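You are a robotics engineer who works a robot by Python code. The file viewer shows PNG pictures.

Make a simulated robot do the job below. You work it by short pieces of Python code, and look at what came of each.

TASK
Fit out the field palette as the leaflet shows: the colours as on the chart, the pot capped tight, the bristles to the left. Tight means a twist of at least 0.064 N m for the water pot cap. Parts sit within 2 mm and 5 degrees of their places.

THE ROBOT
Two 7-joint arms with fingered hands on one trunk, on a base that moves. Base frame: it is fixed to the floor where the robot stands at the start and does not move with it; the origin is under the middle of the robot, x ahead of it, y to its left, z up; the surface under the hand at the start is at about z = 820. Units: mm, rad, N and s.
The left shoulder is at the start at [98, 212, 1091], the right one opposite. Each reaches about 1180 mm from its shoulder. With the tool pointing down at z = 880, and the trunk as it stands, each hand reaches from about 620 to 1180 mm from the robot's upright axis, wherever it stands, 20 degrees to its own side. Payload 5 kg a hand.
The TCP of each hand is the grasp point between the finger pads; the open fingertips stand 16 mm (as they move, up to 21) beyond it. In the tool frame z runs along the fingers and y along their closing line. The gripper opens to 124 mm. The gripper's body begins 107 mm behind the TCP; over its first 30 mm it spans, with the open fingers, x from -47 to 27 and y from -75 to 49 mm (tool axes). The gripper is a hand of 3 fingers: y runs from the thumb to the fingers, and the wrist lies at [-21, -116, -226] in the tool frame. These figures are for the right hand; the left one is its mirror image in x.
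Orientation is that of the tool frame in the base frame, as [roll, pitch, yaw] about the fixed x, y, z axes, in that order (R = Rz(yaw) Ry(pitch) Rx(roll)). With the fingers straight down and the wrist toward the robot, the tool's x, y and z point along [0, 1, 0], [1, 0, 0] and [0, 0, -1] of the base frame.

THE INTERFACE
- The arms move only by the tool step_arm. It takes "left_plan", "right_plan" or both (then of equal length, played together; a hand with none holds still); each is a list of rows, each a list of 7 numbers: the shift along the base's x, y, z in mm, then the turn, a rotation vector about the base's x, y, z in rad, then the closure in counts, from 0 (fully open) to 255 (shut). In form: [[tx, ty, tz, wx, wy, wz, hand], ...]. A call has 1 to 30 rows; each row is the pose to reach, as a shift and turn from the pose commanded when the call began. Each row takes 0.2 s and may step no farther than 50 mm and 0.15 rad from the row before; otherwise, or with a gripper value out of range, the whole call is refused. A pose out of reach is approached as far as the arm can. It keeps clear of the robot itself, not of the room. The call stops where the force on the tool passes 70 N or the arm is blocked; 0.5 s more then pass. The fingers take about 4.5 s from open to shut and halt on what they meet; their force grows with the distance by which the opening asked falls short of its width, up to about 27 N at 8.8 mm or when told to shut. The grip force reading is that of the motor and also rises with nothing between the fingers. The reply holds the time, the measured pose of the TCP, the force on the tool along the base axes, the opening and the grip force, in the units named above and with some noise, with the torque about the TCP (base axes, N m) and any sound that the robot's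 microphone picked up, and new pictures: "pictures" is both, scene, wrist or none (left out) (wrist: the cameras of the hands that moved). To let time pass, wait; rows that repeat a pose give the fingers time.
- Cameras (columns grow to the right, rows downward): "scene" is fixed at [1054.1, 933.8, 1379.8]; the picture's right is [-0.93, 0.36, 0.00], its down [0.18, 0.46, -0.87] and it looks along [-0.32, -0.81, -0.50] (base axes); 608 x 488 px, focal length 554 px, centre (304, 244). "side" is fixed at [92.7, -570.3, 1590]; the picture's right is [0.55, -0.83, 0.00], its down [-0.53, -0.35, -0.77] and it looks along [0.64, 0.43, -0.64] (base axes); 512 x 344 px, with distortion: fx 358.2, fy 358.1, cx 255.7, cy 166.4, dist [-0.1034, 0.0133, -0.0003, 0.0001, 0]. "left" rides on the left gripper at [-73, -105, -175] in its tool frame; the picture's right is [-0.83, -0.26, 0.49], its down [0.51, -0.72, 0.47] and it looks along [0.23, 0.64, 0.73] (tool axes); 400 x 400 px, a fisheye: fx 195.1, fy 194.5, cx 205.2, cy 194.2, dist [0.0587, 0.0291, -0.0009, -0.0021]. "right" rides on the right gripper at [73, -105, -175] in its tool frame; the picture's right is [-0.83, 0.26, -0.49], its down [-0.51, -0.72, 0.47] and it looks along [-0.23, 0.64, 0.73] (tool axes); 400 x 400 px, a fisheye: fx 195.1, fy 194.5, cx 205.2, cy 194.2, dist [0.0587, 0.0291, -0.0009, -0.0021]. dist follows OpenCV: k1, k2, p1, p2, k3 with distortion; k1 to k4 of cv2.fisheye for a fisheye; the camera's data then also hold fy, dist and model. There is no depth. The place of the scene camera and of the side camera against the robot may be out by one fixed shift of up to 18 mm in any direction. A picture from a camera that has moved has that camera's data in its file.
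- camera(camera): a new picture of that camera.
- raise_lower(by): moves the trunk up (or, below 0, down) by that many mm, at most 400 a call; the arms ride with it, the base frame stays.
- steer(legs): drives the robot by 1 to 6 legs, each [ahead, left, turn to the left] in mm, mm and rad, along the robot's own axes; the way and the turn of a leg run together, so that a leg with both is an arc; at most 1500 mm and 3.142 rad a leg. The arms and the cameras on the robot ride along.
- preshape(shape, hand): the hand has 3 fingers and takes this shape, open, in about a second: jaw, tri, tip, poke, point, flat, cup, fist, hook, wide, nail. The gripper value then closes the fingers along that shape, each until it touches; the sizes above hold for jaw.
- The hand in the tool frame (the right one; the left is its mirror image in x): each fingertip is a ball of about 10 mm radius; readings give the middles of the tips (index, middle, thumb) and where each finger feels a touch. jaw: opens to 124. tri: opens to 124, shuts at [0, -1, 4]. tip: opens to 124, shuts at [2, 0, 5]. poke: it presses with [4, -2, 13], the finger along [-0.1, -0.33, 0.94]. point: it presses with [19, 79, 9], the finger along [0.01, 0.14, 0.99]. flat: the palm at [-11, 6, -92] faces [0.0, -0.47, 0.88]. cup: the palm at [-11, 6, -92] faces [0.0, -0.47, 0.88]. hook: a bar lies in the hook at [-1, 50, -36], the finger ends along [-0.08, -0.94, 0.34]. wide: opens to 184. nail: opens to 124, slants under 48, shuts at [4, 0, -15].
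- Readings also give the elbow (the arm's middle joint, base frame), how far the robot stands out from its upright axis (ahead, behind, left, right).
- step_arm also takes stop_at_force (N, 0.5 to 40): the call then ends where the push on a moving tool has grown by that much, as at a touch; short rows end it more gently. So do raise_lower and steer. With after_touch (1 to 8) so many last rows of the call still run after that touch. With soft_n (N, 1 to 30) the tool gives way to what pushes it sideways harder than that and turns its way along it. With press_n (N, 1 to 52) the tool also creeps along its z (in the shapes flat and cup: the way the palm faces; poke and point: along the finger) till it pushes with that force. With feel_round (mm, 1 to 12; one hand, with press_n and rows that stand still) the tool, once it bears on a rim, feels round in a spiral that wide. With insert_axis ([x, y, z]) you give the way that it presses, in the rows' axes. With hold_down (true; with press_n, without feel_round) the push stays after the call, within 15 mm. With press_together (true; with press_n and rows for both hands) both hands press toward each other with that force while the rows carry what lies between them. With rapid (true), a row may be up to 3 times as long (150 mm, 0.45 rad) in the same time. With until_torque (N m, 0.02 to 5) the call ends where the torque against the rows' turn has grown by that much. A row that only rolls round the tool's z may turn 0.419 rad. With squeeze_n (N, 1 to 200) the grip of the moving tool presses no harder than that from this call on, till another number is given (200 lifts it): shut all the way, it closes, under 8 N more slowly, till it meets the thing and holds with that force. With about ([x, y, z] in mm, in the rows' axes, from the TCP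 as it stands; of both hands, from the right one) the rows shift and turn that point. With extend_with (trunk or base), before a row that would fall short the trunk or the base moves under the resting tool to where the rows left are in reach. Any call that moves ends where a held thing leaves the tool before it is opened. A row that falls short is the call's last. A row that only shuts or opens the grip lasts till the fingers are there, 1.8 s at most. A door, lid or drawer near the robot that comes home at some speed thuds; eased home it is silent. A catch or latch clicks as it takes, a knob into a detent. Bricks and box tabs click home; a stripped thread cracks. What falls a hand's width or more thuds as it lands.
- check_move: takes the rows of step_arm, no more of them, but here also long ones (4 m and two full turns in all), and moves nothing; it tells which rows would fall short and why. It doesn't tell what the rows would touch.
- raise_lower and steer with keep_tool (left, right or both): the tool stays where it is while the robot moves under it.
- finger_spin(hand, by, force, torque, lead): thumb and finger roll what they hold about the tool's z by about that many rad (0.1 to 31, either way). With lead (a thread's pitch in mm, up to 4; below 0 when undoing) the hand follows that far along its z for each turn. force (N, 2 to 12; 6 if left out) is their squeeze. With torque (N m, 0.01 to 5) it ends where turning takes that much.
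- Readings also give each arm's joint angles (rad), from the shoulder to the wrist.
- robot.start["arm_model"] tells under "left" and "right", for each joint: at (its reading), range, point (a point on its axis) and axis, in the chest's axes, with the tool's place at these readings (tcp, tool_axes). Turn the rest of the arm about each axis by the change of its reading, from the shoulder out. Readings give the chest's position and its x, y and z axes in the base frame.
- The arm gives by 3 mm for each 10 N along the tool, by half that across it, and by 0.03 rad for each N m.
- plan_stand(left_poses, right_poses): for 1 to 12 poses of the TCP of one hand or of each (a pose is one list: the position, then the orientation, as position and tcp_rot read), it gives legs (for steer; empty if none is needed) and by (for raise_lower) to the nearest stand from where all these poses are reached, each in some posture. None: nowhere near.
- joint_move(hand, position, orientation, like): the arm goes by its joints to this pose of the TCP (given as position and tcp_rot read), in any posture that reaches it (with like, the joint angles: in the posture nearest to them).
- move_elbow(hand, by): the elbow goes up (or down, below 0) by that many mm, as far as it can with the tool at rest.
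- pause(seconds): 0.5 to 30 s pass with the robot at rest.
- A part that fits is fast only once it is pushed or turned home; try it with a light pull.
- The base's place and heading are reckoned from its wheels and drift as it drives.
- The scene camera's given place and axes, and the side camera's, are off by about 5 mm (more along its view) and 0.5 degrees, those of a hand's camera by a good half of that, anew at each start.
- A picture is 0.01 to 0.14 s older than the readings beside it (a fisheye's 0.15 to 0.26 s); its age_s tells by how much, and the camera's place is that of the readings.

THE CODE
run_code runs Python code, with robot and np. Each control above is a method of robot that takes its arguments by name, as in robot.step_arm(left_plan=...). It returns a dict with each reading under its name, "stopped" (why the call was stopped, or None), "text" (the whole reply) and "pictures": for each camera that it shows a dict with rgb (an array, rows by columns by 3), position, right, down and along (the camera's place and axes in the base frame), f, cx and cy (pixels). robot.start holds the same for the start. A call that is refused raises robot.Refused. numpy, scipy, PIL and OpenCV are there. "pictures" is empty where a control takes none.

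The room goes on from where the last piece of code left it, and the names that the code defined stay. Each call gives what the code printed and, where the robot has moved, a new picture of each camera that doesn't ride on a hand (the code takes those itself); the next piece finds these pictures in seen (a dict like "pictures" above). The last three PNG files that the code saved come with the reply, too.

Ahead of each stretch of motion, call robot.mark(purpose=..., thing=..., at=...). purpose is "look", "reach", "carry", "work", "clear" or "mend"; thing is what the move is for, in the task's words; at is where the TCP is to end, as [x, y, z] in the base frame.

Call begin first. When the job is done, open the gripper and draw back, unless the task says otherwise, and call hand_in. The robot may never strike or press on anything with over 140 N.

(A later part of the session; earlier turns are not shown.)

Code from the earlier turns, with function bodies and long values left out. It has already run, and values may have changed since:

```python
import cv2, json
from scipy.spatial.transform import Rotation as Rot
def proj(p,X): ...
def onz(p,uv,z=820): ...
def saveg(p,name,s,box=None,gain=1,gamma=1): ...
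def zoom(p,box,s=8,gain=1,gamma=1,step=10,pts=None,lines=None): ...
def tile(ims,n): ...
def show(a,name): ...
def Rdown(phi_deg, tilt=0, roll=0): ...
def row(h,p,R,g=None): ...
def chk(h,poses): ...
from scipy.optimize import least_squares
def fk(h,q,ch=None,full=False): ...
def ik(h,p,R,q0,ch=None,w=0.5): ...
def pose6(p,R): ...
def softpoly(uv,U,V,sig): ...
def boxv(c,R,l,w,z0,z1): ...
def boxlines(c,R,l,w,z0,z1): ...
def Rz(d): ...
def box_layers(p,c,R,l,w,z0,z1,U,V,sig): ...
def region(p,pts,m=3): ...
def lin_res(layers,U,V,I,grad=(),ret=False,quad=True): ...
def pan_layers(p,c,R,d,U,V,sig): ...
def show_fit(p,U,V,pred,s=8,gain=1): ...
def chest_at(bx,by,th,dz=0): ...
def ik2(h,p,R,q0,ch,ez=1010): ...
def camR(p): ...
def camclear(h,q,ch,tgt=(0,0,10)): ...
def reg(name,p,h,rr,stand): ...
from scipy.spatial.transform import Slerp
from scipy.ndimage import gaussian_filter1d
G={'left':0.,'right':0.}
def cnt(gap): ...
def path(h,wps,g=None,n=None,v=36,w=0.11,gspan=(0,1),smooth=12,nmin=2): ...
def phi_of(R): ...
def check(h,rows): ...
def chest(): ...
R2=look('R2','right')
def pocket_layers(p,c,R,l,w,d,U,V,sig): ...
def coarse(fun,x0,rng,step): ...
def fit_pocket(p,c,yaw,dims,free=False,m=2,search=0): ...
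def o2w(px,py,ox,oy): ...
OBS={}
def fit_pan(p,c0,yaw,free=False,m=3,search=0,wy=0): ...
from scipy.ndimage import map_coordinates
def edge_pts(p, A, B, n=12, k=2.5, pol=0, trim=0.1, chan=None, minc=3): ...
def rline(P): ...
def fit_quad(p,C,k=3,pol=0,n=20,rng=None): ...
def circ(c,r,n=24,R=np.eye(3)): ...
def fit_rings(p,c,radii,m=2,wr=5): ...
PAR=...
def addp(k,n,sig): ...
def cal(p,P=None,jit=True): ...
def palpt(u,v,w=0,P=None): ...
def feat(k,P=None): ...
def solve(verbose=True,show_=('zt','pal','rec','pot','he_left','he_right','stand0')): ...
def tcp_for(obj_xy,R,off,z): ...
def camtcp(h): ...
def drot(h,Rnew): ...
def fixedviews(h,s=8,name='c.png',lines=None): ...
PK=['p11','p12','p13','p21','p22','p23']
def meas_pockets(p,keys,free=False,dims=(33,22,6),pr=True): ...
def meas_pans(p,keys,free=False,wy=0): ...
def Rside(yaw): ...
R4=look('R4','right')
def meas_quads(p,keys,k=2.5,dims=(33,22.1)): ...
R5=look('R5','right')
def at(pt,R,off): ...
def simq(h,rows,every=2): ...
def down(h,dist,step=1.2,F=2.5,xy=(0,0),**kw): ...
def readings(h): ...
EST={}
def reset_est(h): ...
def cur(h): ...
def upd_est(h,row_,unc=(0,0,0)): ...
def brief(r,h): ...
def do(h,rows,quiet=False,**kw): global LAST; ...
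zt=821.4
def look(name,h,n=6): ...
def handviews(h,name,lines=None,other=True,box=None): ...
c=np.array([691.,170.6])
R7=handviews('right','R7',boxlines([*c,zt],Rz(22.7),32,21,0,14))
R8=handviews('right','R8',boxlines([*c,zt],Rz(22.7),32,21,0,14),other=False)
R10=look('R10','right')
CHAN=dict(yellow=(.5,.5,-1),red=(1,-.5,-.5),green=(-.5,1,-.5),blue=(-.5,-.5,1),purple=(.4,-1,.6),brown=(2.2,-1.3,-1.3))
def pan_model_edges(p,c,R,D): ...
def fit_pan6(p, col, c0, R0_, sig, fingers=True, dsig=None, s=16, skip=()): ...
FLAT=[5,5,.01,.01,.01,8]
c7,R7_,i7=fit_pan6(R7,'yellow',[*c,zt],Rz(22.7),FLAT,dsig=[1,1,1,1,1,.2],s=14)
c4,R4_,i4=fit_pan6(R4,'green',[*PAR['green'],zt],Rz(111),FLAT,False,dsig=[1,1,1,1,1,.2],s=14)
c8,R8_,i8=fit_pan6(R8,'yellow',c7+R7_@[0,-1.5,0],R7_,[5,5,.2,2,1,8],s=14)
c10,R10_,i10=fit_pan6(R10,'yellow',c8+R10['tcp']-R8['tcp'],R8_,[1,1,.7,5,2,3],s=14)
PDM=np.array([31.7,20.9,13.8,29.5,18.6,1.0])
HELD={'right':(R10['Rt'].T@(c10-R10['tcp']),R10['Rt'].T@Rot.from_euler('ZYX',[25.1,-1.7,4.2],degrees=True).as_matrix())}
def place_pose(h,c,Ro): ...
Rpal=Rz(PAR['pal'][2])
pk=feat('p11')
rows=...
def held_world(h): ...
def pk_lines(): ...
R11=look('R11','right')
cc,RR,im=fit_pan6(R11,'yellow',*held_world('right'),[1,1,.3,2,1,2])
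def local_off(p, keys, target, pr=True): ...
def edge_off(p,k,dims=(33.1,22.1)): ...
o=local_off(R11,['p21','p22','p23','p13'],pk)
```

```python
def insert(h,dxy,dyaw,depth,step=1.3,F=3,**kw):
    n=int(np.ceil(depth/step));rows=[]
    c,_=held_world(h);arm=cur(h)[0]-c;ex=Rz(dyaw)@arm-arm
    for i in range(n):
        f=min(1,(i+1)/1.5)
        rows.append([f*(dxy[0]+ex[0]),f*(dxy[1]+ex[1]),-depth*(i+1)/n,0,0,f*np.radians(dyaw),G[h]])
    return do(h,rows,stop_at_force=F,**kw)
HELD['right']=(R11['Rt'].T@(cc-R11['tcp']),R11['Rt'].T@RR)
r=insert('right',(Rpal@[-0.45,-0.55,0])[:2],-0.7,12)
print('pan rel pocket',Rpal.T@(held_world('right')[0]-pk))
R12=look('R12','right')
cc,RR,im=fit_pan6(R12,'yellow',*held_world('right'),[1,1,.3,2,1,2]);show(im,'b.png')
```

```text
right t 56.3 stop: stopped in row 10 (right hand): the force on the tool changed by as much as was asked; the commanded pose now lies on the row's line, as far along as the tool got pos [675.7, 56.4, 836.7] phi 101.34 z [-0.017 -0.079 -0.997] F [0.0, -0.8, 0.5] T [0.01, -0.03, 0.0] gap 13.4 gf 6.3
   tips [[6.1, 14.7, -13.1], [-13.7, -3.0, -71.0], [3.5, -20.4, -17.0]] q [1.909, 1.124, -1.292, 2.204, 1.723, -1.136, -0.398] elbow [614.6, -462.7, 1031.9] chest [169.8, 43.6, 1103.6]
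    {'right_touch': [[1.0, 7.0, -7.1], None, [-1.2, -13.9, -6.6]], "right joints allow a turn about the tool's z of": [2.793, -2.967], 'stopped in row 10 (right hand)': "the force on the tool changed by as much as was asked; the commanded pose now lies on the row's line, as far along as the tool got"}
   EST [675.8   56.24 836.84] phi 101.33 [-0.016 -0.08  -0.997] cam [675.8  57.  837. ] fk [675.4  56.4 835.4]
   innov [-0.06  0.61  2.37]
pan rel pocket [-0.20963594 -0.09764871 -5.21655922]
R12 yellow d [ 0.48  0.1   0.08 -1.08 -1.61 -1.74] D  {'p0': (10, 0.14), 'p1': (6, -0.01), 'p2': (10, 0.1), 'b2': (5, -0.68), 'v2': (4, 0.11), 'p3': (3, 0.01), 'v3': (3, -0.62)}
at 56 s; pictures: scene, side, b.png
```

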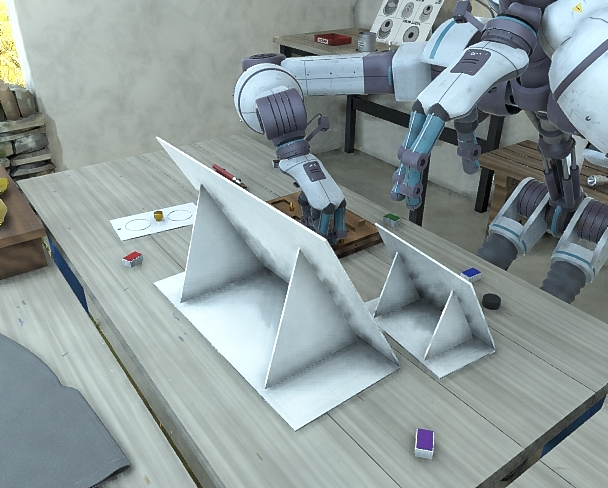

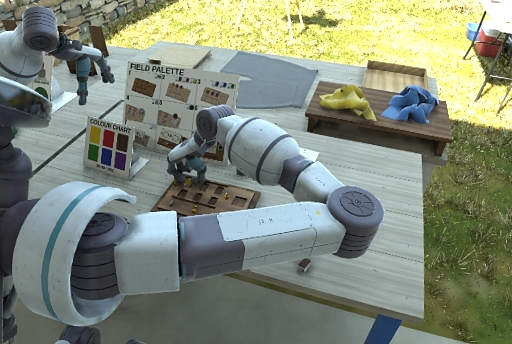

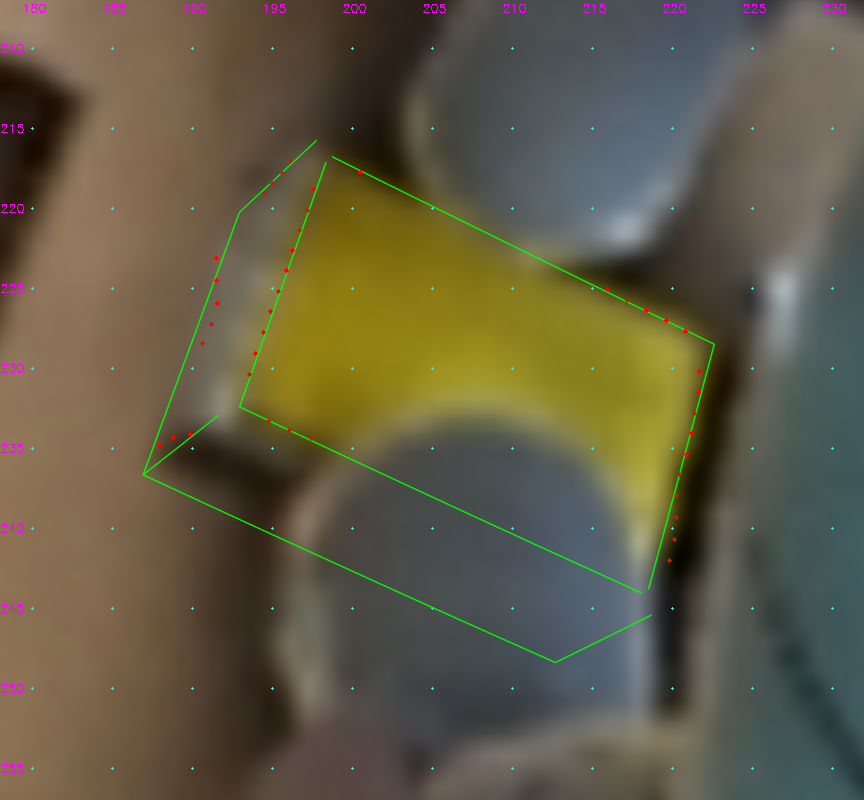

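```python
robot.mark(purpose='work',thing='yellow pan',at=[675.8,56.2,835.5])
r=do('right',[[0,0,-d,0,0,0,255] for d in(1.3,2.6,4,4,4)])
print('pan rel pocket',Rpal.T@(held_world('right')[0]-pk))
R13=look('R13','right')
show(np.hstack([zoom(R12,(170,205,230,255),14,2.6,step=5),zoom(R13,(170,205,230,255),14,2.6,step=5)]),'a.png')
def pnp(p,keys):
    # camera shift (world) that best explains the pockets seen
    q=cal(p);Rp=Rz(PAR['pal'][2]);X=[];U_=[]
    for kk in keys:
        d=(38,38) if kk=='rec' else (33.0,22.0)
        C,sg=fit_quad(q,boxv(feat(kk),Rp,*d,0,0)[[0,4,6,2]],2.5,-1,16)
        if min(sg)>0: X.append(feat(kk));U_.append(proj(q,C.mean(0)))
    s=least_squares(lambda t:(proj(q,np.array(X)-t)-U_).ravel(),np.zeros(3))
    return p['tcp']+s.x
for p in(R11,R12,R13): print(p['name'],pnp(p,['p21','p22','p23','p13']).round(2),p['tcp'].round(2))
```

```text
right t 57.3 stop: None pos [676.4, 56.0, 835.6] phi 101.29 z [-0.016 -0.081 -0.997] F [0.9, -0.3, 7.2] T [-0.03, 0.02, -0.01] gap 14.1 gf 6.6
   tips [[6.1, 14.7, -13.1], [-13.7, -3.0, -71.0], [3.5, -20.4, -17.0]] q [1.906, 1.124, -1.292, 2.203, 1.719, -1.134, -0.398] elbow [615.0, -465.6, 1034.1] chest [169.4, 43.5, 1103.6]
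    {'left_mean force': [0.61, 0.02, 0.22], 'right_mean force': [0.54, -0.32, 7.17], 'right_touch': [[1.0, 7.3, -7.8], None, [0.2, -13.6, -8.8]], "right joints allow a turn about the tool's z of": [2.793, -2.967]}
   EST [675.86  56.05 834.33] phi 101.32 [-0.015 -0.08  -0.997] cam [675.7  54.7 836. ] fk [676.2  56.4 833.9]
   innov [ 0.26 -0.87  2.93]
pan rel pocket [-0.20015923 -0.30147664 -7.73453579]
R11 [675.74  56.7  847.36] [676.07  56.75 846.47]
R12 [676.03  56.   837.25] [675.8   56.24 836.84]
R13 [675.83  56.12 836.09] [675.86  56.05 834.33]
at 57 s; pictures: scene, side, a.png
```

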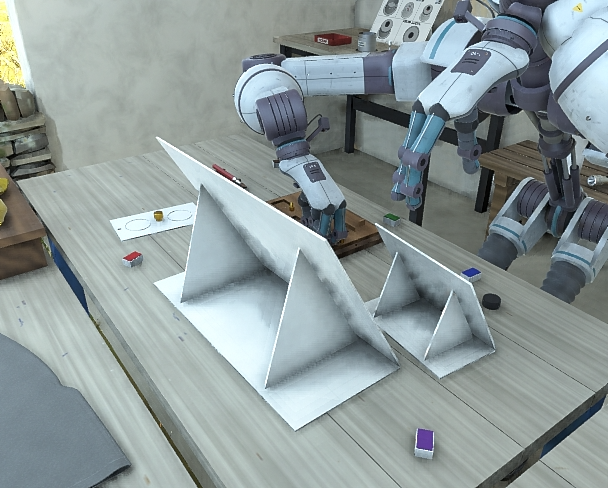

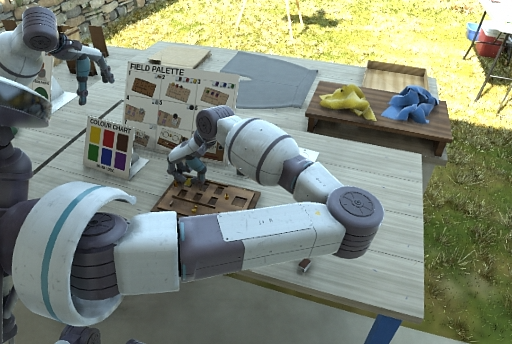

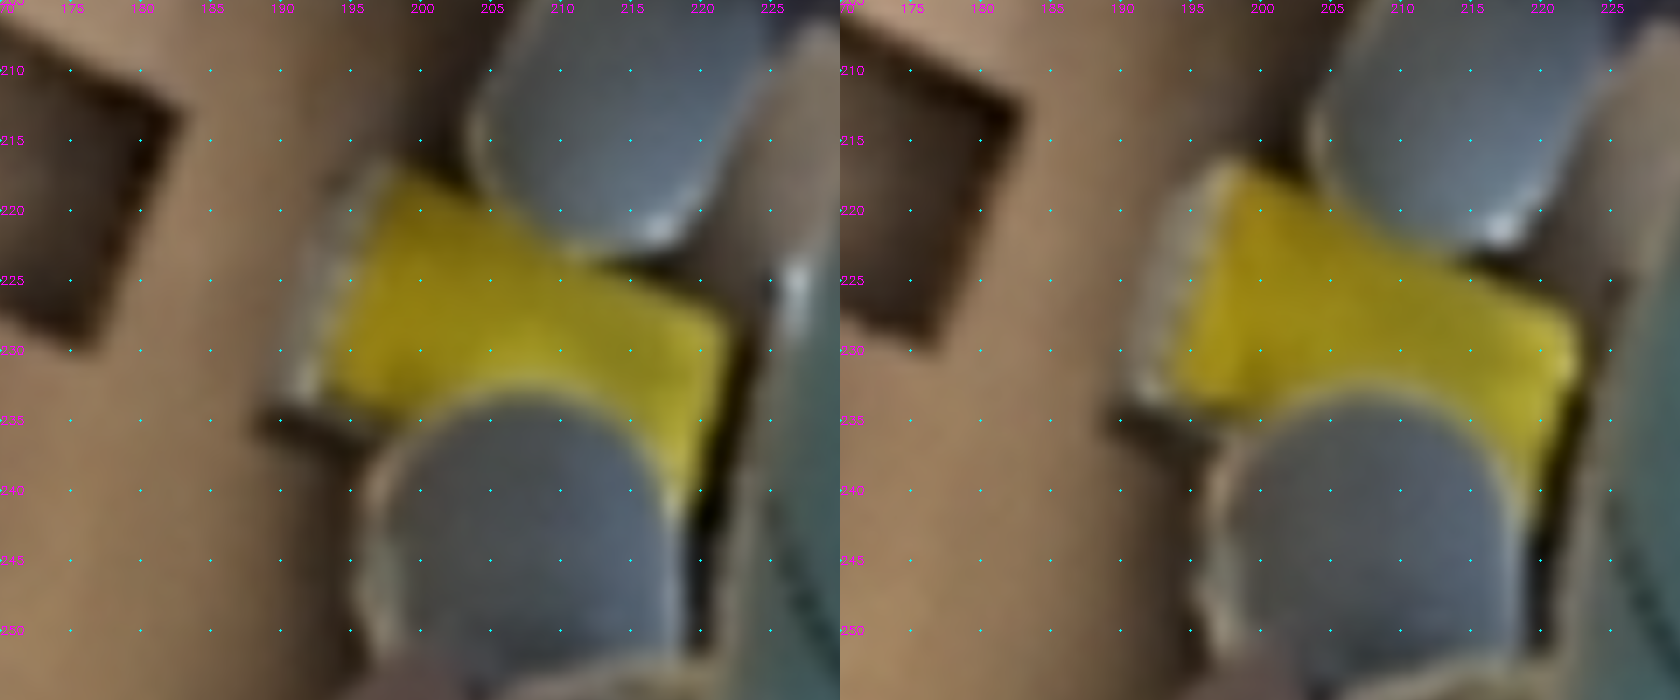

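```python
EST['right'][0]=np.array([675.9,56.1,837.25-4])   # commanded pose
r=do('right',[[0,0,d,0,0,0,255] for d in(2.5,4.5,5.6,5.6,5.6,5.6)])
R14=look('R14','right');print(pnp(R14,['p21','p22','p23','p13']).round(2))
show(np.hstack([zoom(R12,(170,205,230,255),14,2.6,step=5),zoom(R14,(170,205,230,255),14,2.6,step=5)]),'a.png')
```

```text
right t 58.6 stop: None pos [674.6, 55.3, 837.9] phi 101.40 z [-0.017 -0.08  -0.997] F [-0.5, 0.3, 0.0] T [-0.01, 0.02, 0.04] gap 13.4 gf 5.4
   tips [[6.1, 14.7, -13.1], [-13.7, -3.0, -71.0], [3.5, -20.4, -17.0]] q [1.908, 1.124, -1.286, 2.204, 1.723, -1.138, -0.396] elbow [613.9, -461.7, 1034.6] chest [169.8, 43.6, 1103.6]
    {'left_mean force': [-0.26, 0.1, 0.14], 'right_mean force': [-0.25, 0.14, 0.15], 'right_touch': [[1.0, 6.4, -8.3], None, [-0.8, -13.5, -6.4]], "right joints allow a turn about the tool's z of": [2.793, -2.967]}
   EST [675.66  56.04 838.6 ] phi 101.36 [-0.016 -0.08  -0.997] cam [674.8  56.3 838.3] fk [676.2  56.6 837.5]
   innov [-1.19 -0.31 -0.73]
[675.65  56.2  838.11]
at 59 s; pictures: scene, side, a.png
```

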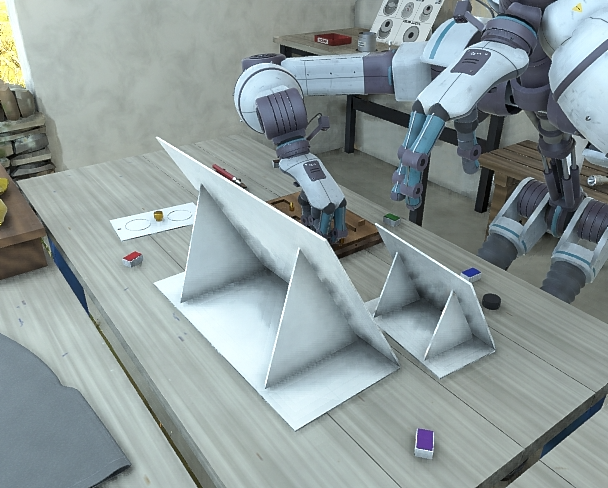

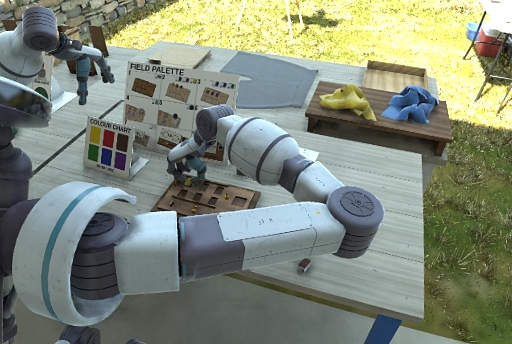

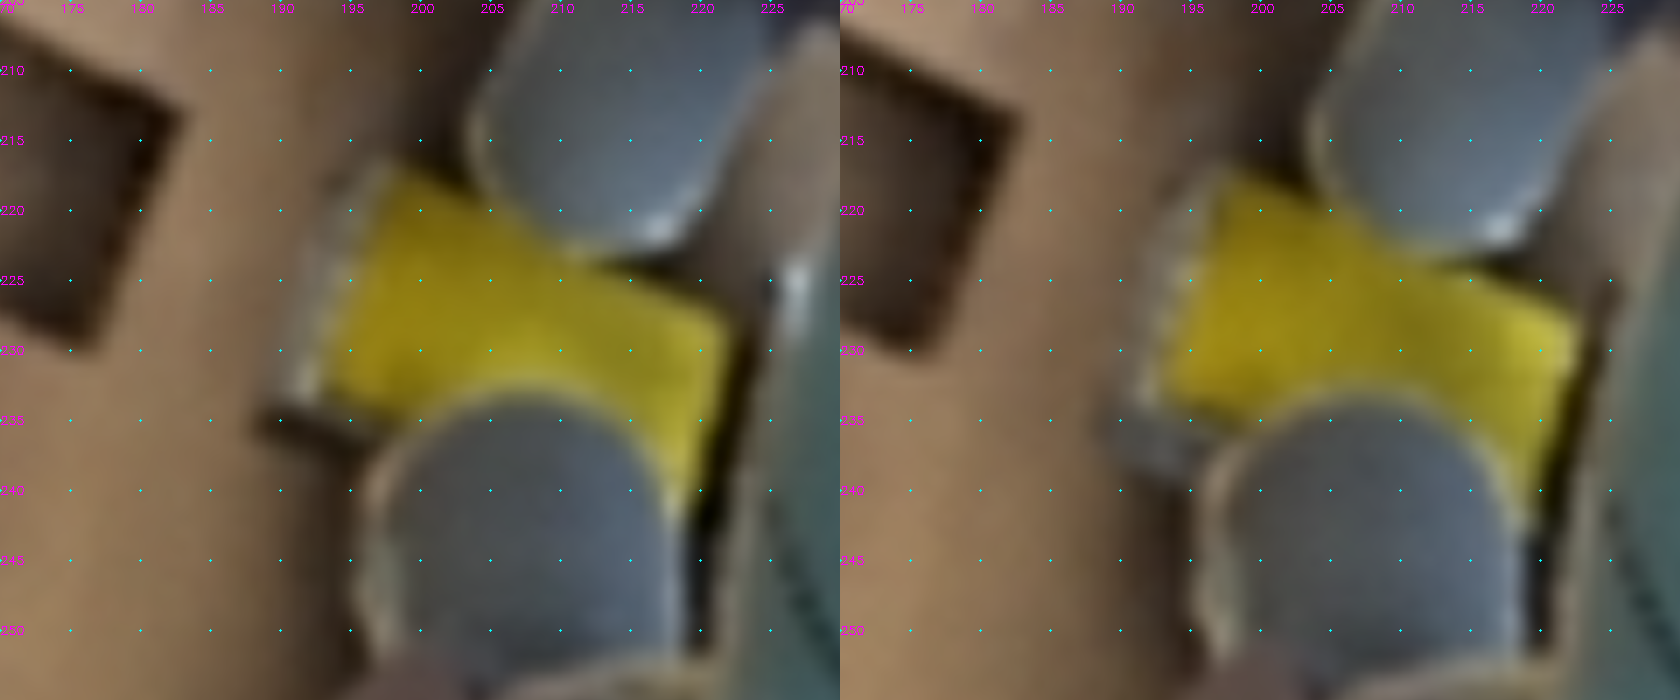

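```python
def wall_depth(p,k,side,dims=(33,22)):
    q=cal(p);Rp=Rz(PAR['pal'][2]);C=boxv(feat(k),Rp,*dims,0,0)[[0,4,6,2]];A,B=C[side],C[(side+1)%4]
    zs=np.arange(4,-12,-0.1);pr=0
    for t in np.linspace(0.35,0.75,7):
        u=proj(q,A+(B-A)*t+zs[:,None]*[0,0,1]);pr=pr+map_coordinates(q['rgb'].mean(2),[u[:,1],u[:,0]],order=3)/7
    g=np.gradient(pr);return round(zs[np.argmin(g)],1),round(zs[np.argmax(g)],1),round(zs[np.argmin(g)]-zs[np.argmax(g)],2)
for p in(R4,R5):
    for k in PK: print(p['name'],k,wall_depth(p,k,1))
for k in PK: print('R2',k,wall_depth(R2,k,2))
print('rec',wall_depth(R2,'rec',2,(38,38)),wall_depth(R4,'rec',1,(38,38)))
saveg(R5,'r.png',3.2,None,2.2)
```

```text
R4 p11 (np.float64(0.8), np.float64(-11.9), np.float64(12.7))
R4 p12 (np.float64(1.4), np.float64(-7.2), np.float64(8.6))
R4 p13 (np.float64(-0.0), np.float64(-7.0), np.float64(7.0))
R4 p21 (np.float64(-0.0), np.float64(-10.1), np.float64(10.1))
R4 p22 (np.float64(-0.1), np.float64(-7.3), np.float64(7.2))
R4 p23 (np.float64(0.2), np.float64(-7.1), np.float64(7.3))
R5 p11 (np.float64(-0.1), np.float64(-8.4), np.float64(8.3))
R5 p12 (np.float64(-0.4), np.float64(3.6), np.float64(-4.0))
R5 p13 (np.float64(-0.9), np.float64(-7.7), np.float64(6.8))
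R5 p21 (np.float64(-1.0), np.float64(-4.7), np.float64(3.7))
R5 p22 (np.float64(-0.9), np.float64(-9.3), np.float64(8.4))
R5 p23 (np.float64(-0.9), np.float64(-8.8), np.float64(7.9))
R2 p11 (np.float64(-0.0), np.float64(-5.6), np.float64(5.6))
R2 p12 (np.float64(-0.4), np.float64(-5.5), np.float64(5.1))
R2 p13 (np.float64(-0.2), np.float64(-6.1), np.float64(5.9))
R2 p21 (np.float64(-0.1), np.float64(-5.7), np.float64(5.6))
R2 p22 (np.float64(-0.6), np.float64(-5.8), np.float64(5.2))
R2 p23 (np.float64(-0.2), np.float64(-6.4), np.float64(6.2))
rec (np.float64(-0.2), np.float64(-7.0), np.float64(6.8)) (np.float64(-0.0), np.float64(-7.3), np.float64(7.3))
at 59 s; pictures: r.png
```

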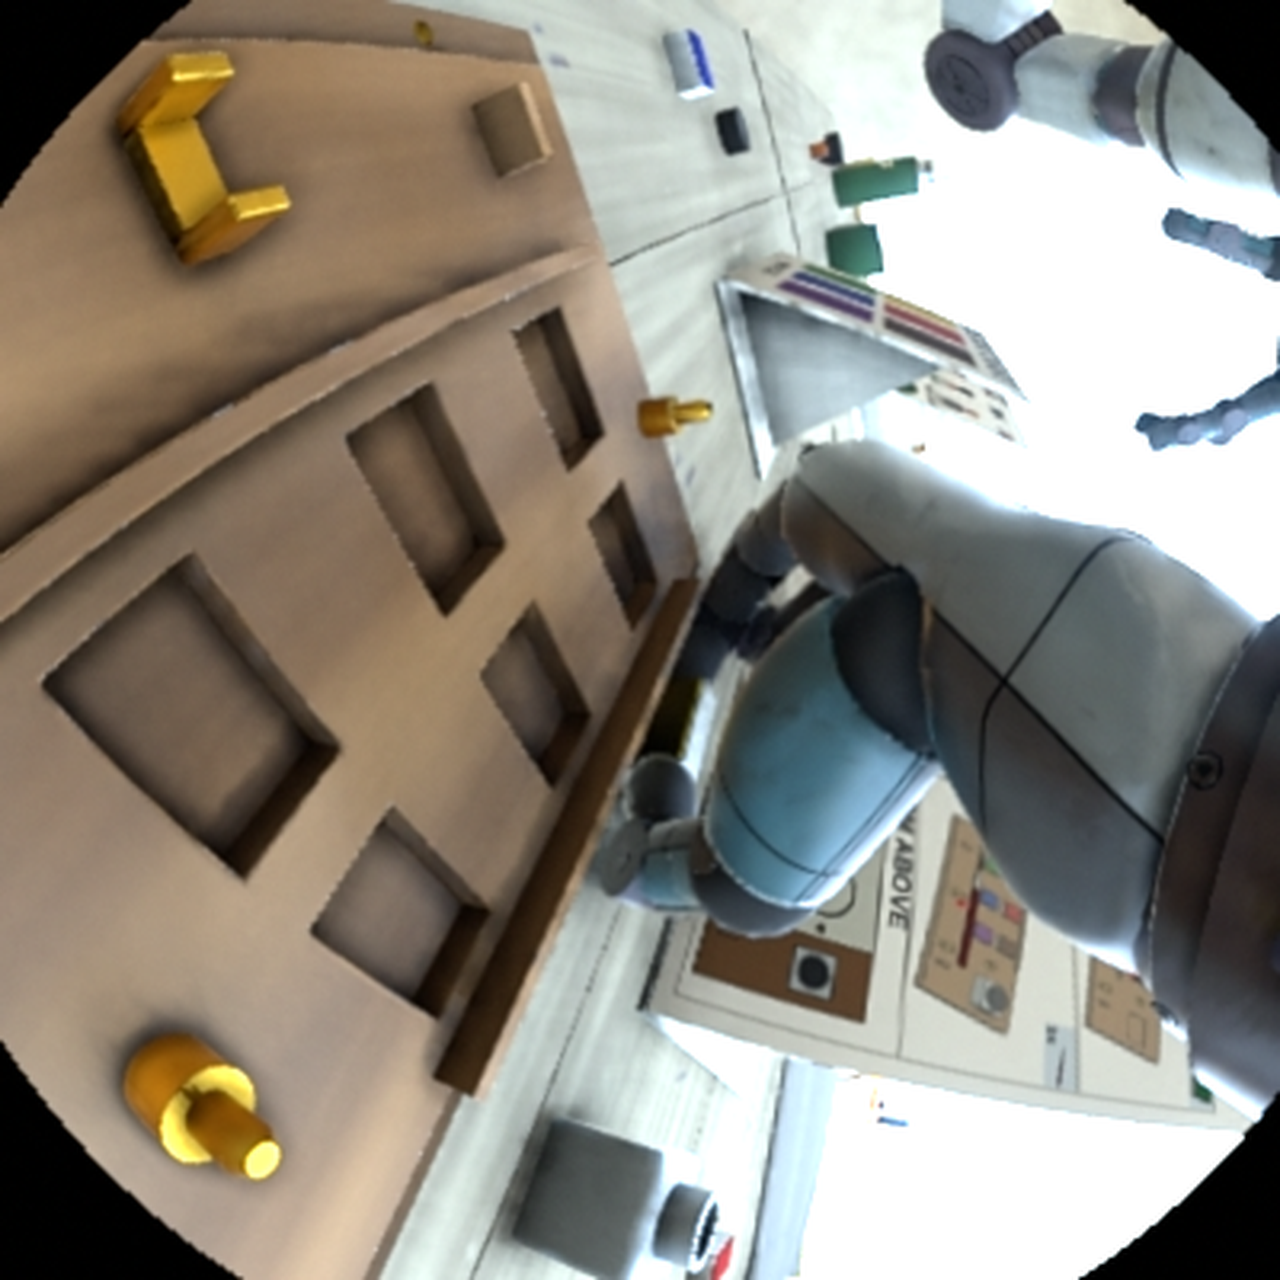

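```python
r=do('right',[[0,0,-d,0,0,0,255] for d in(2,4,6,8,9,9,9)],squeeze_n=18)
R15=look('R15','right');pp=pnp(R15,['p21','p22','p23','p13']);print(pp.round(2))
show(np.hstack([zoom(R13,(170,205,230,255),14,2.6,step=5),zoom(R15,(170,205,230,255),14,2.6,step=5)]),'a.png')
show(zoom(cal(R5),(60,160,190,330),6,3,lines=[l for k in('p23','p13','p12','p22') for l in boxlines(feat(k)+[0,0,-0.8],Rpal,33,22,-6.5,0)]),'b.png')
```

```text
right t 60.1 stop: None pos [676.3, 55.9, 834.5] phi 101.21 z [-0.013 -0.079 -0.997] F [-0.1, -1.5, 13.3] T [-0.09, 0.03, 0.03] gap 13.4 gf 17.9
   tips [[5.0, 14.0, -14.4], [-13.7, -3.0, -71.0], [3.5, -20.4, -17.0]] q [1.902, 1.122, -1.286, 2.204, 1.717, -1.136, -0.396] elbow [613.5, -461.2, 1030.1] chest [168.9, 44.6, 1104.8]
    {'left_mean force': [-0.2, 0.23, -0.12], 'right_mean force': [1.0, -1.47, 13.62], 'right_touch': [[-0.5, 7.0, -7.5], None, [-0.6, -13.7, -6.4]], "right joints allow a turn about the tool's z of": [2.793, -2.967]}
   EST [675.85  56.09 831.24] phi 101.32 [-0.014 -0.08  -0.997] cam [677.1  56.7 836.9] fk [675.8  57.3 834.5]
   innov [1.04 0.28 6.08]
[675.68  56.18 836.29]
at 60 s; pictures: scene, side, a.png, b.png
```

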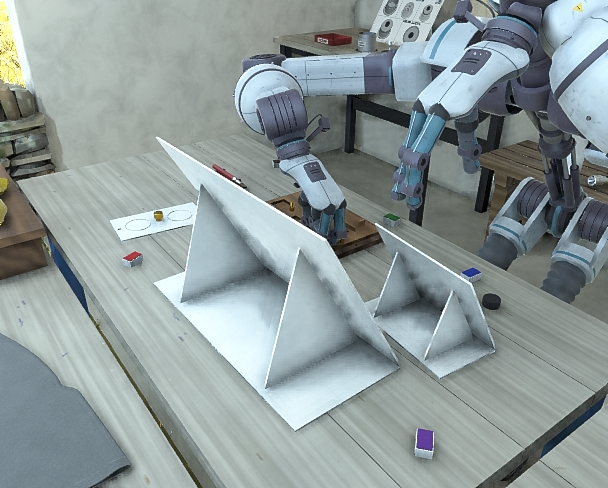

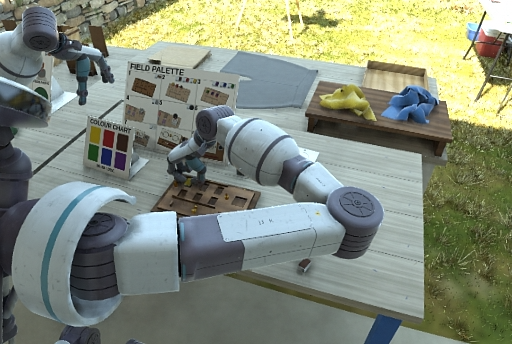

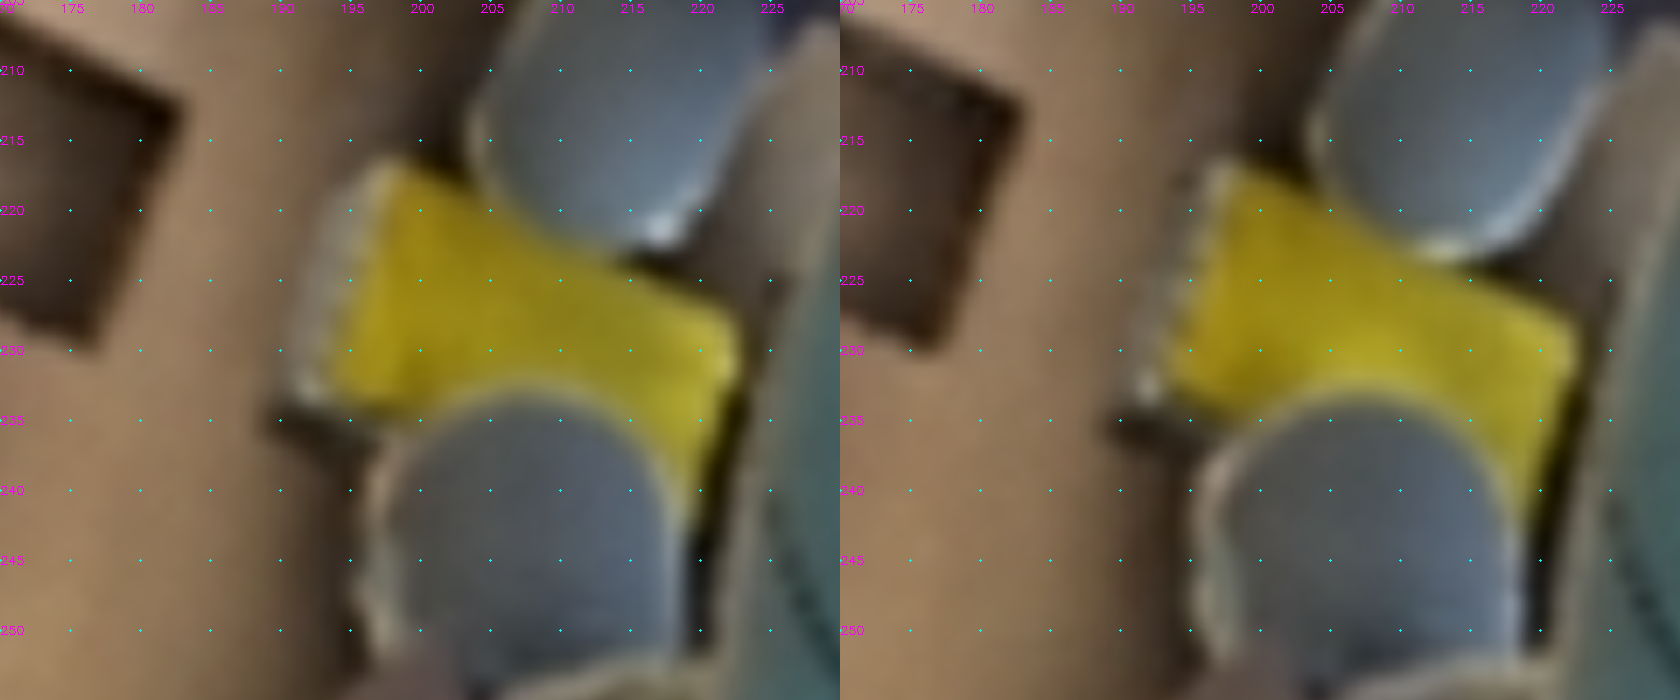

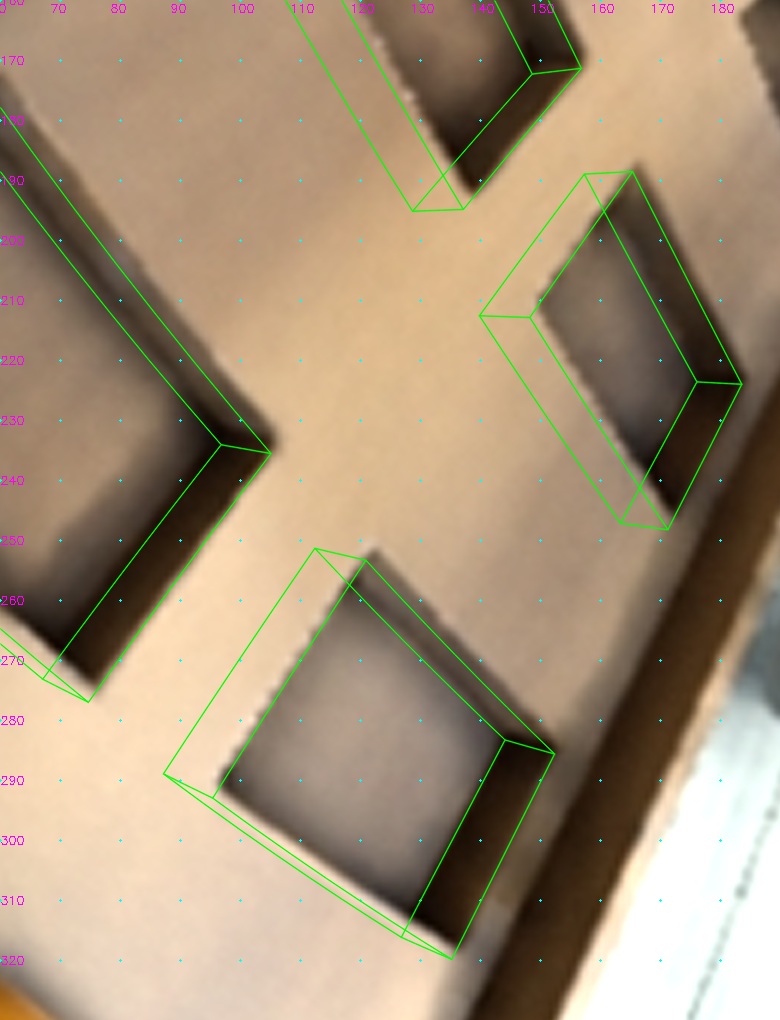

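```python
EST['right'][0]=np.array([675.7,56.1,838.4-9])
r=do('right',[[0,0,d,0,0,0,255] for d in(4,7.5,9.3,9.3,9.3)],squeeze_n=6)
R16=look('R16','right');pp=pnp(R16,['p21','p22','p23','p13']);print(pp.round(2))
robot.mark(purpose='clear',thing='yellow pan',at=[676,56,880])
r=do('right',[[0,0,-0.8,0,0,0,cnt(27)]])
R17=look('R17','right');pp=pnp(R17,['p21','p22','p23','p13']);print(pp.round(2))
show(np.hstack([zoom(R16,(170,205,230,255),14,2.6,step=5),zoom(cal(R17),(170,205,230,255),14,2.6,step=5)]),'a.png')
cc,RR,im=fit_pan6(R17,'yellow',pk-[0,0,6],Rpal,[.4,.4,3,.1,.1,2],skip=('b2','b3','v0','v2','v3'));show(im,'b.png')
```

```text
right t 61.2 stop: None pos [676.4, 55.1, 838.5] phi 101.50 z [-0.014 -0.079 -0.997] F [0.0, -0.6, -0.2] T [0.01, -0.02, 0.02] gap 11.3 gf 6.4
   tips [[5.0, 14.0, -14.4], [-13.7, -3.0, -71.0], [3.5, -20.6, -16.1]] q [1.904, 1.124, -1.281, 2.204, 1.724, -1.141, -0.394] elbow [614.2, -463.0, 1032.7] chest [169.1, 45.1, 1103.5]
    {'left_mean force': [0.17, -0.01, -0.11], 'right_mean force': [-0.63, -0.31, -0.11], 'right_touch': [[0.1, 7.1, -7.0], None, [-0.2, -13.3, -7.2]], "right joints allow a turn about the tool's z of": [2.793, -2.967]}
   EST [675.86  55.98 838.66] phi 101.37 [-0.014 -0.079 -0.997] cam [676.9  55.7 838.6] fk [675.8  56.3 837.7]
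   innov [ 0.96 -0.7  -0.17]
[675.56  56.09 839.09]
right t 62.7 stop: None pos [676.0, 55.9, 837.9] phi 101.50 z [-0.014 -0.079 -0.997] F [-0.6, 0.6, -0.1] T [0.01, 0.0, 0.01] gap 27.8 gf 0.1
   tips [[4.6, 24.2, -14.2], [-12.8, -4.4, -58.7], [2.8, -24.9, -16.3]] q [1.902, 1.124, -1.281, 2.204, 1.723, -1.141, -0.394] elbow [614.2, -463.0, 1032.7] chest [169.1, 45.1, 1103.5]
    {"right joints allow a turn about the tool's z of": [2.793, -2.967]}
   EST [675.86  56.01 837.81] phi 101.39 [-0.014 -0.08  -0.997] cam [675.7  56.5 837.3] fk [675.5  56.1 836.7]
   innov [-0.    0.2  -0.25]
[675.52  56.03 838.08]
R17 yellow d [ 0.07 -0.39  0.56 -0.   -0.01 -0.58] D  {'p0': (10, 0.19), 'p1': (17, -0.05), 'p2': (10, 0.17), 'p3': (4, -0.14)}
at 63 s; pictures: scene, side, a.png, b.png
```

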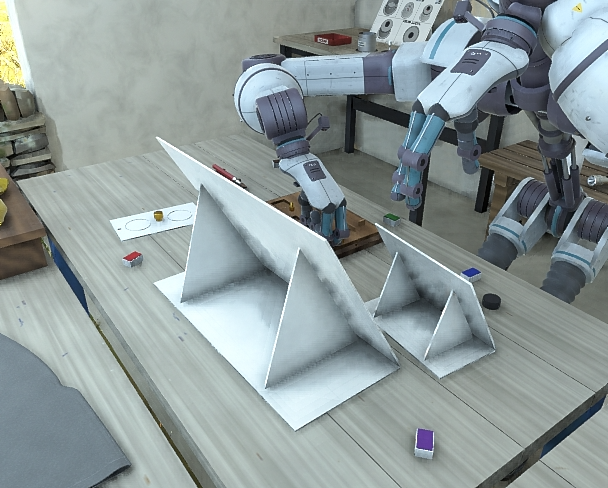

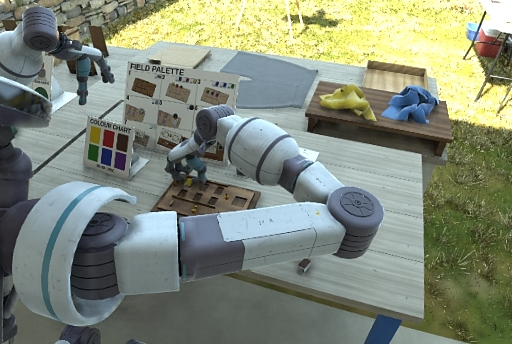

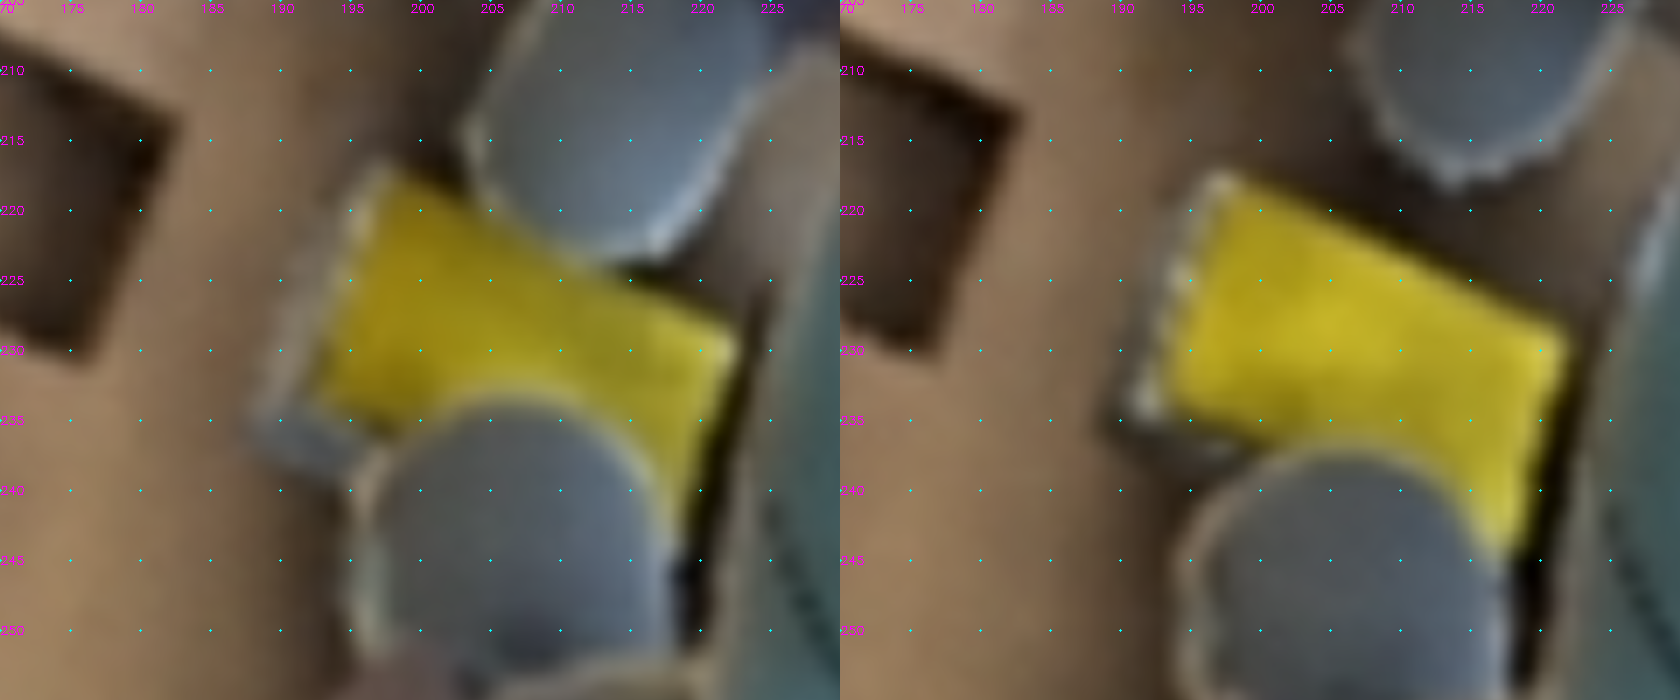

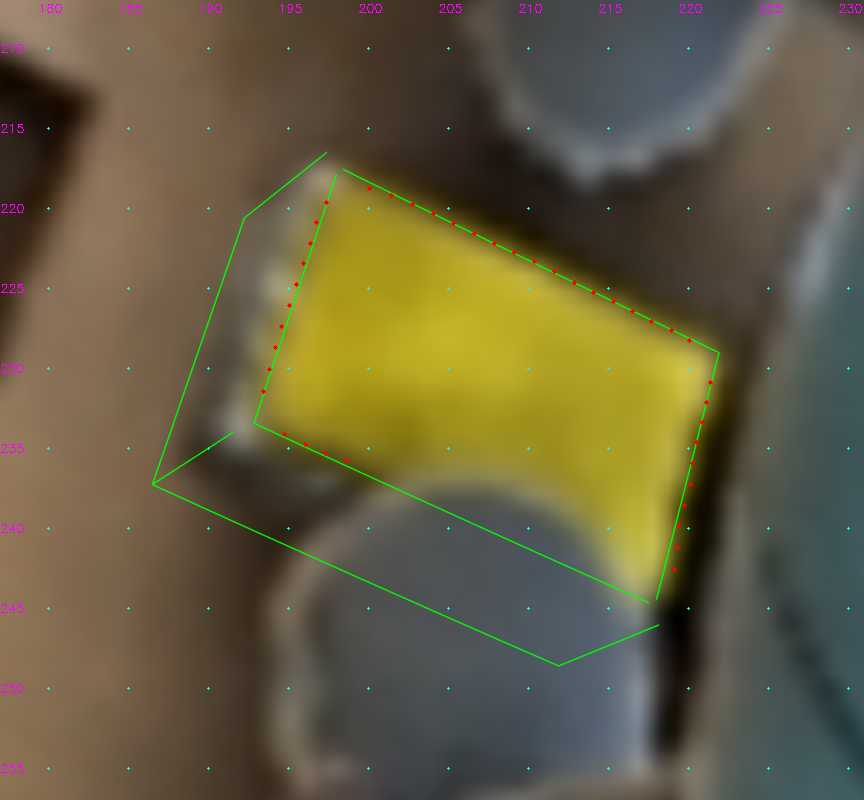

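```python
GRIP={'right':(np.array([3.1,-2.6,2.2]),Rdown(90-3,-4.3,1.6).T)}
print(Rot.from_matrix(GRIP['right'][1].T@HELD['right'][1]).as_euler('ZYX',degrees=True))
def grasp_pose(h,c,Ro):
    o,Ri=GRIP[h];R=Ro@Ri.T;return (np.array(c,float)-R@o,R)
cr=np.r_[PAR['red'],zt];pg,Rg=grasp_pose('right',cr,Rz(36.1))
robot.mark(purpose='reach',thing='red pan',at=[float(v) for v in pg])
p0,Rc_=cur('right')
rows=path('right',[(p0+[0,0,38],Rc_),((800,-65,897),Rdown(110,-4)),((930,-60,890),Rdown(118,-4)),(pg+[-3,-2,34],Rg),(pg,Rg)],g=cnt(33),gspan=(0.2,0.6),v=32,smooth=10)
print(len(rows),pg,check('right',rows));print(np.round(np.array(rows)[:,:3]+p0,0).tolist())
```

```text
[-0.13601403 -1.08187142  8.80724275]
18 [1031.72611578  -13.60816989  823.70158322] every row is in reach
[[676.0, 56.0, 848.0], [677.0, 55.0, 867.0], [692.0, 40.0, 879.0], [714.0, 19.0, 882.0], [736.0, -3.0, 886.0], [758.0, -24.0, 890.0], [779.0, -45.0, 893.0], [803.0, -63.0, 896.0], [832.0, -64.0, 895.0], [863.0, -63.0, 894.0], [893.0, -61.0, 892.0], [924.0, -60.0, 890.0], [952.0, -50.0, 883.0], [978.0, -38.0, 874.0], [1005.0, -26.0, 865.0], [1027.0, -16.0, 852.0], [1031.0, -14.0, 834.0], [1032.0, -14.0, 824.0]]
at 63 s; pictures: scene, side
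```

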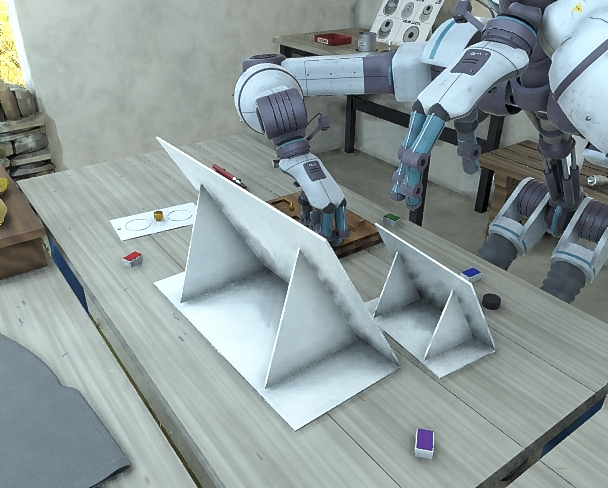

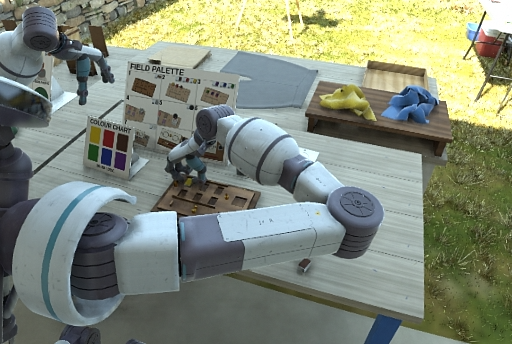

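```python
GRIP={'right':(np.array([2.2,-2.6,2.3]),Rdown(90-3,3.5,1.0).T)}
print(Rot.from_matrix(GRIP['right'][1].T@HELD['right'][1]).as_euler('ZYX',degrees=True))
pg,Rg=grasp_pose('right',cr,Rz(36.1))
robot.mark(purpose='reach',thing='red pan',at=[float(v) for v in pg])
def path(h,wps,g=None,n=None,v=36,w=0.11,gspan=(0,1),smooth=0.35,nmin=2):
    # a waypoint may carry a third item: the speed (mm a row) of the stretch that ends at it
    p0,R0_=cur(h)
    Ps=[p0]+[np.array(x[0],float) for x in wps];Rs=Rot.from_matrix([R0_]+[x[1] for x in wps])
    T_=[0]
    for i in range(len(wps)):
        vi=wps[i][2] if len(wps[i])>2 else v
        T_.append(T_[-1]+max(np.linalg.norm(Ps[i+1]-Ps[i])/vi,(Rs[i+1]*Rs[i].inv()).magnitude()/w,1e-3))
    T_=np.array(T_);s=np.linspace(0,T_[-1],400)
    D=np.stack([np.interp(s,T_,np.array(Ps)[:,k]) for k in range(3)],1)
    if len(wps)>1 and smooth:
        sg=min(smooth/T_[-1]*400,60);m=399
        E=np.concatenate([2*D[0]-D[m:0:-1],D,2*D[-1]-D[-2:-m-2:-1]])
        D=gaussian_filter1d(E,sg,axis=0)[m:m+400]
    if n is None: n=max(nmin,int(np.ceil(T_[-1]))+1)
    vel=np.minimum(np.minimum(np.arange(1,n+1),np.arange(n,0,-1)),2).astype(float)
    u=np.clip(np.cumsum(vel)/vel.sum()*T_[-1],0,T_[-1])
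    Rr=Slerp(T_,Rs)(u);rows=[]
    g0=G[h];g1=g0 if g is None else g
    for i in range(n):
        p=np.array([np.interp(u[i],s,D[:,k]) for k in range(3)])
        f=np.clip(((i+1)/n-gspan[0])/(gspan[1]-gspan[0]),0,1)
        rows.append([float(x) for x in list(p-p0)+list((Rr[i]*Rs[0].inv()).as_rotvec())+[g0+(g1-g0)*f]])
    return rows
rows=path('right',[(p0+[0,0,38],Rc_,18),((800,-65,897),Rdown(110,3)),((930,-60,890),Rdown(118,3)),(pg+[-1,-1,34],Rg),(pg,Rg,11)],g=cnt(33),gspan=(0.2,0.6),v=36,smooth=0.6)
print(len(rows),pg,check('right',rows))
r=do('right',rows)
fixedviews('right',lines=boxlines(cr,Rz(36.1),32,21,0,14))
```

```text
[ 0.0213475  -1.28141652  0.9851119 ]
18 [1030.79183045  -13.86040336  823.49831051] every row is in reach
right t 67.0 stop: None pos [1031.5, -14.6, 823.4] phi 122.97 z [ 0.021 -0.057 -0.998] F [0.0, -0.1, -0.1] T [0.04, -0.01, 0.03] gap 31.5 gf 0.2
   tips [[4.4, 25.4, -13.8], [-12.5, -3.7, -57.1], [4.1, -27.1, -17.2]] q [2.012, 0.705, -1.26, 0.939, 1.934, -1.653, -1.548] elbow [709.1, -287.1, 1030.7] chest [169.0, 45.0, 1103.5]
    {"right joints allow a turn about the tool's z of": [4.363, -1.396]}
   EST [1030.76  -14.01  823.65] phi 123.06 [ 0.02  -0.059 -0.998] cam [1029.8  -14.2  824.6] fk [1029.9  -13.8  821.1]
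   innov [-0.12 -0.52  0.52]
at 67 s; pictures: scene, side, c.png
```

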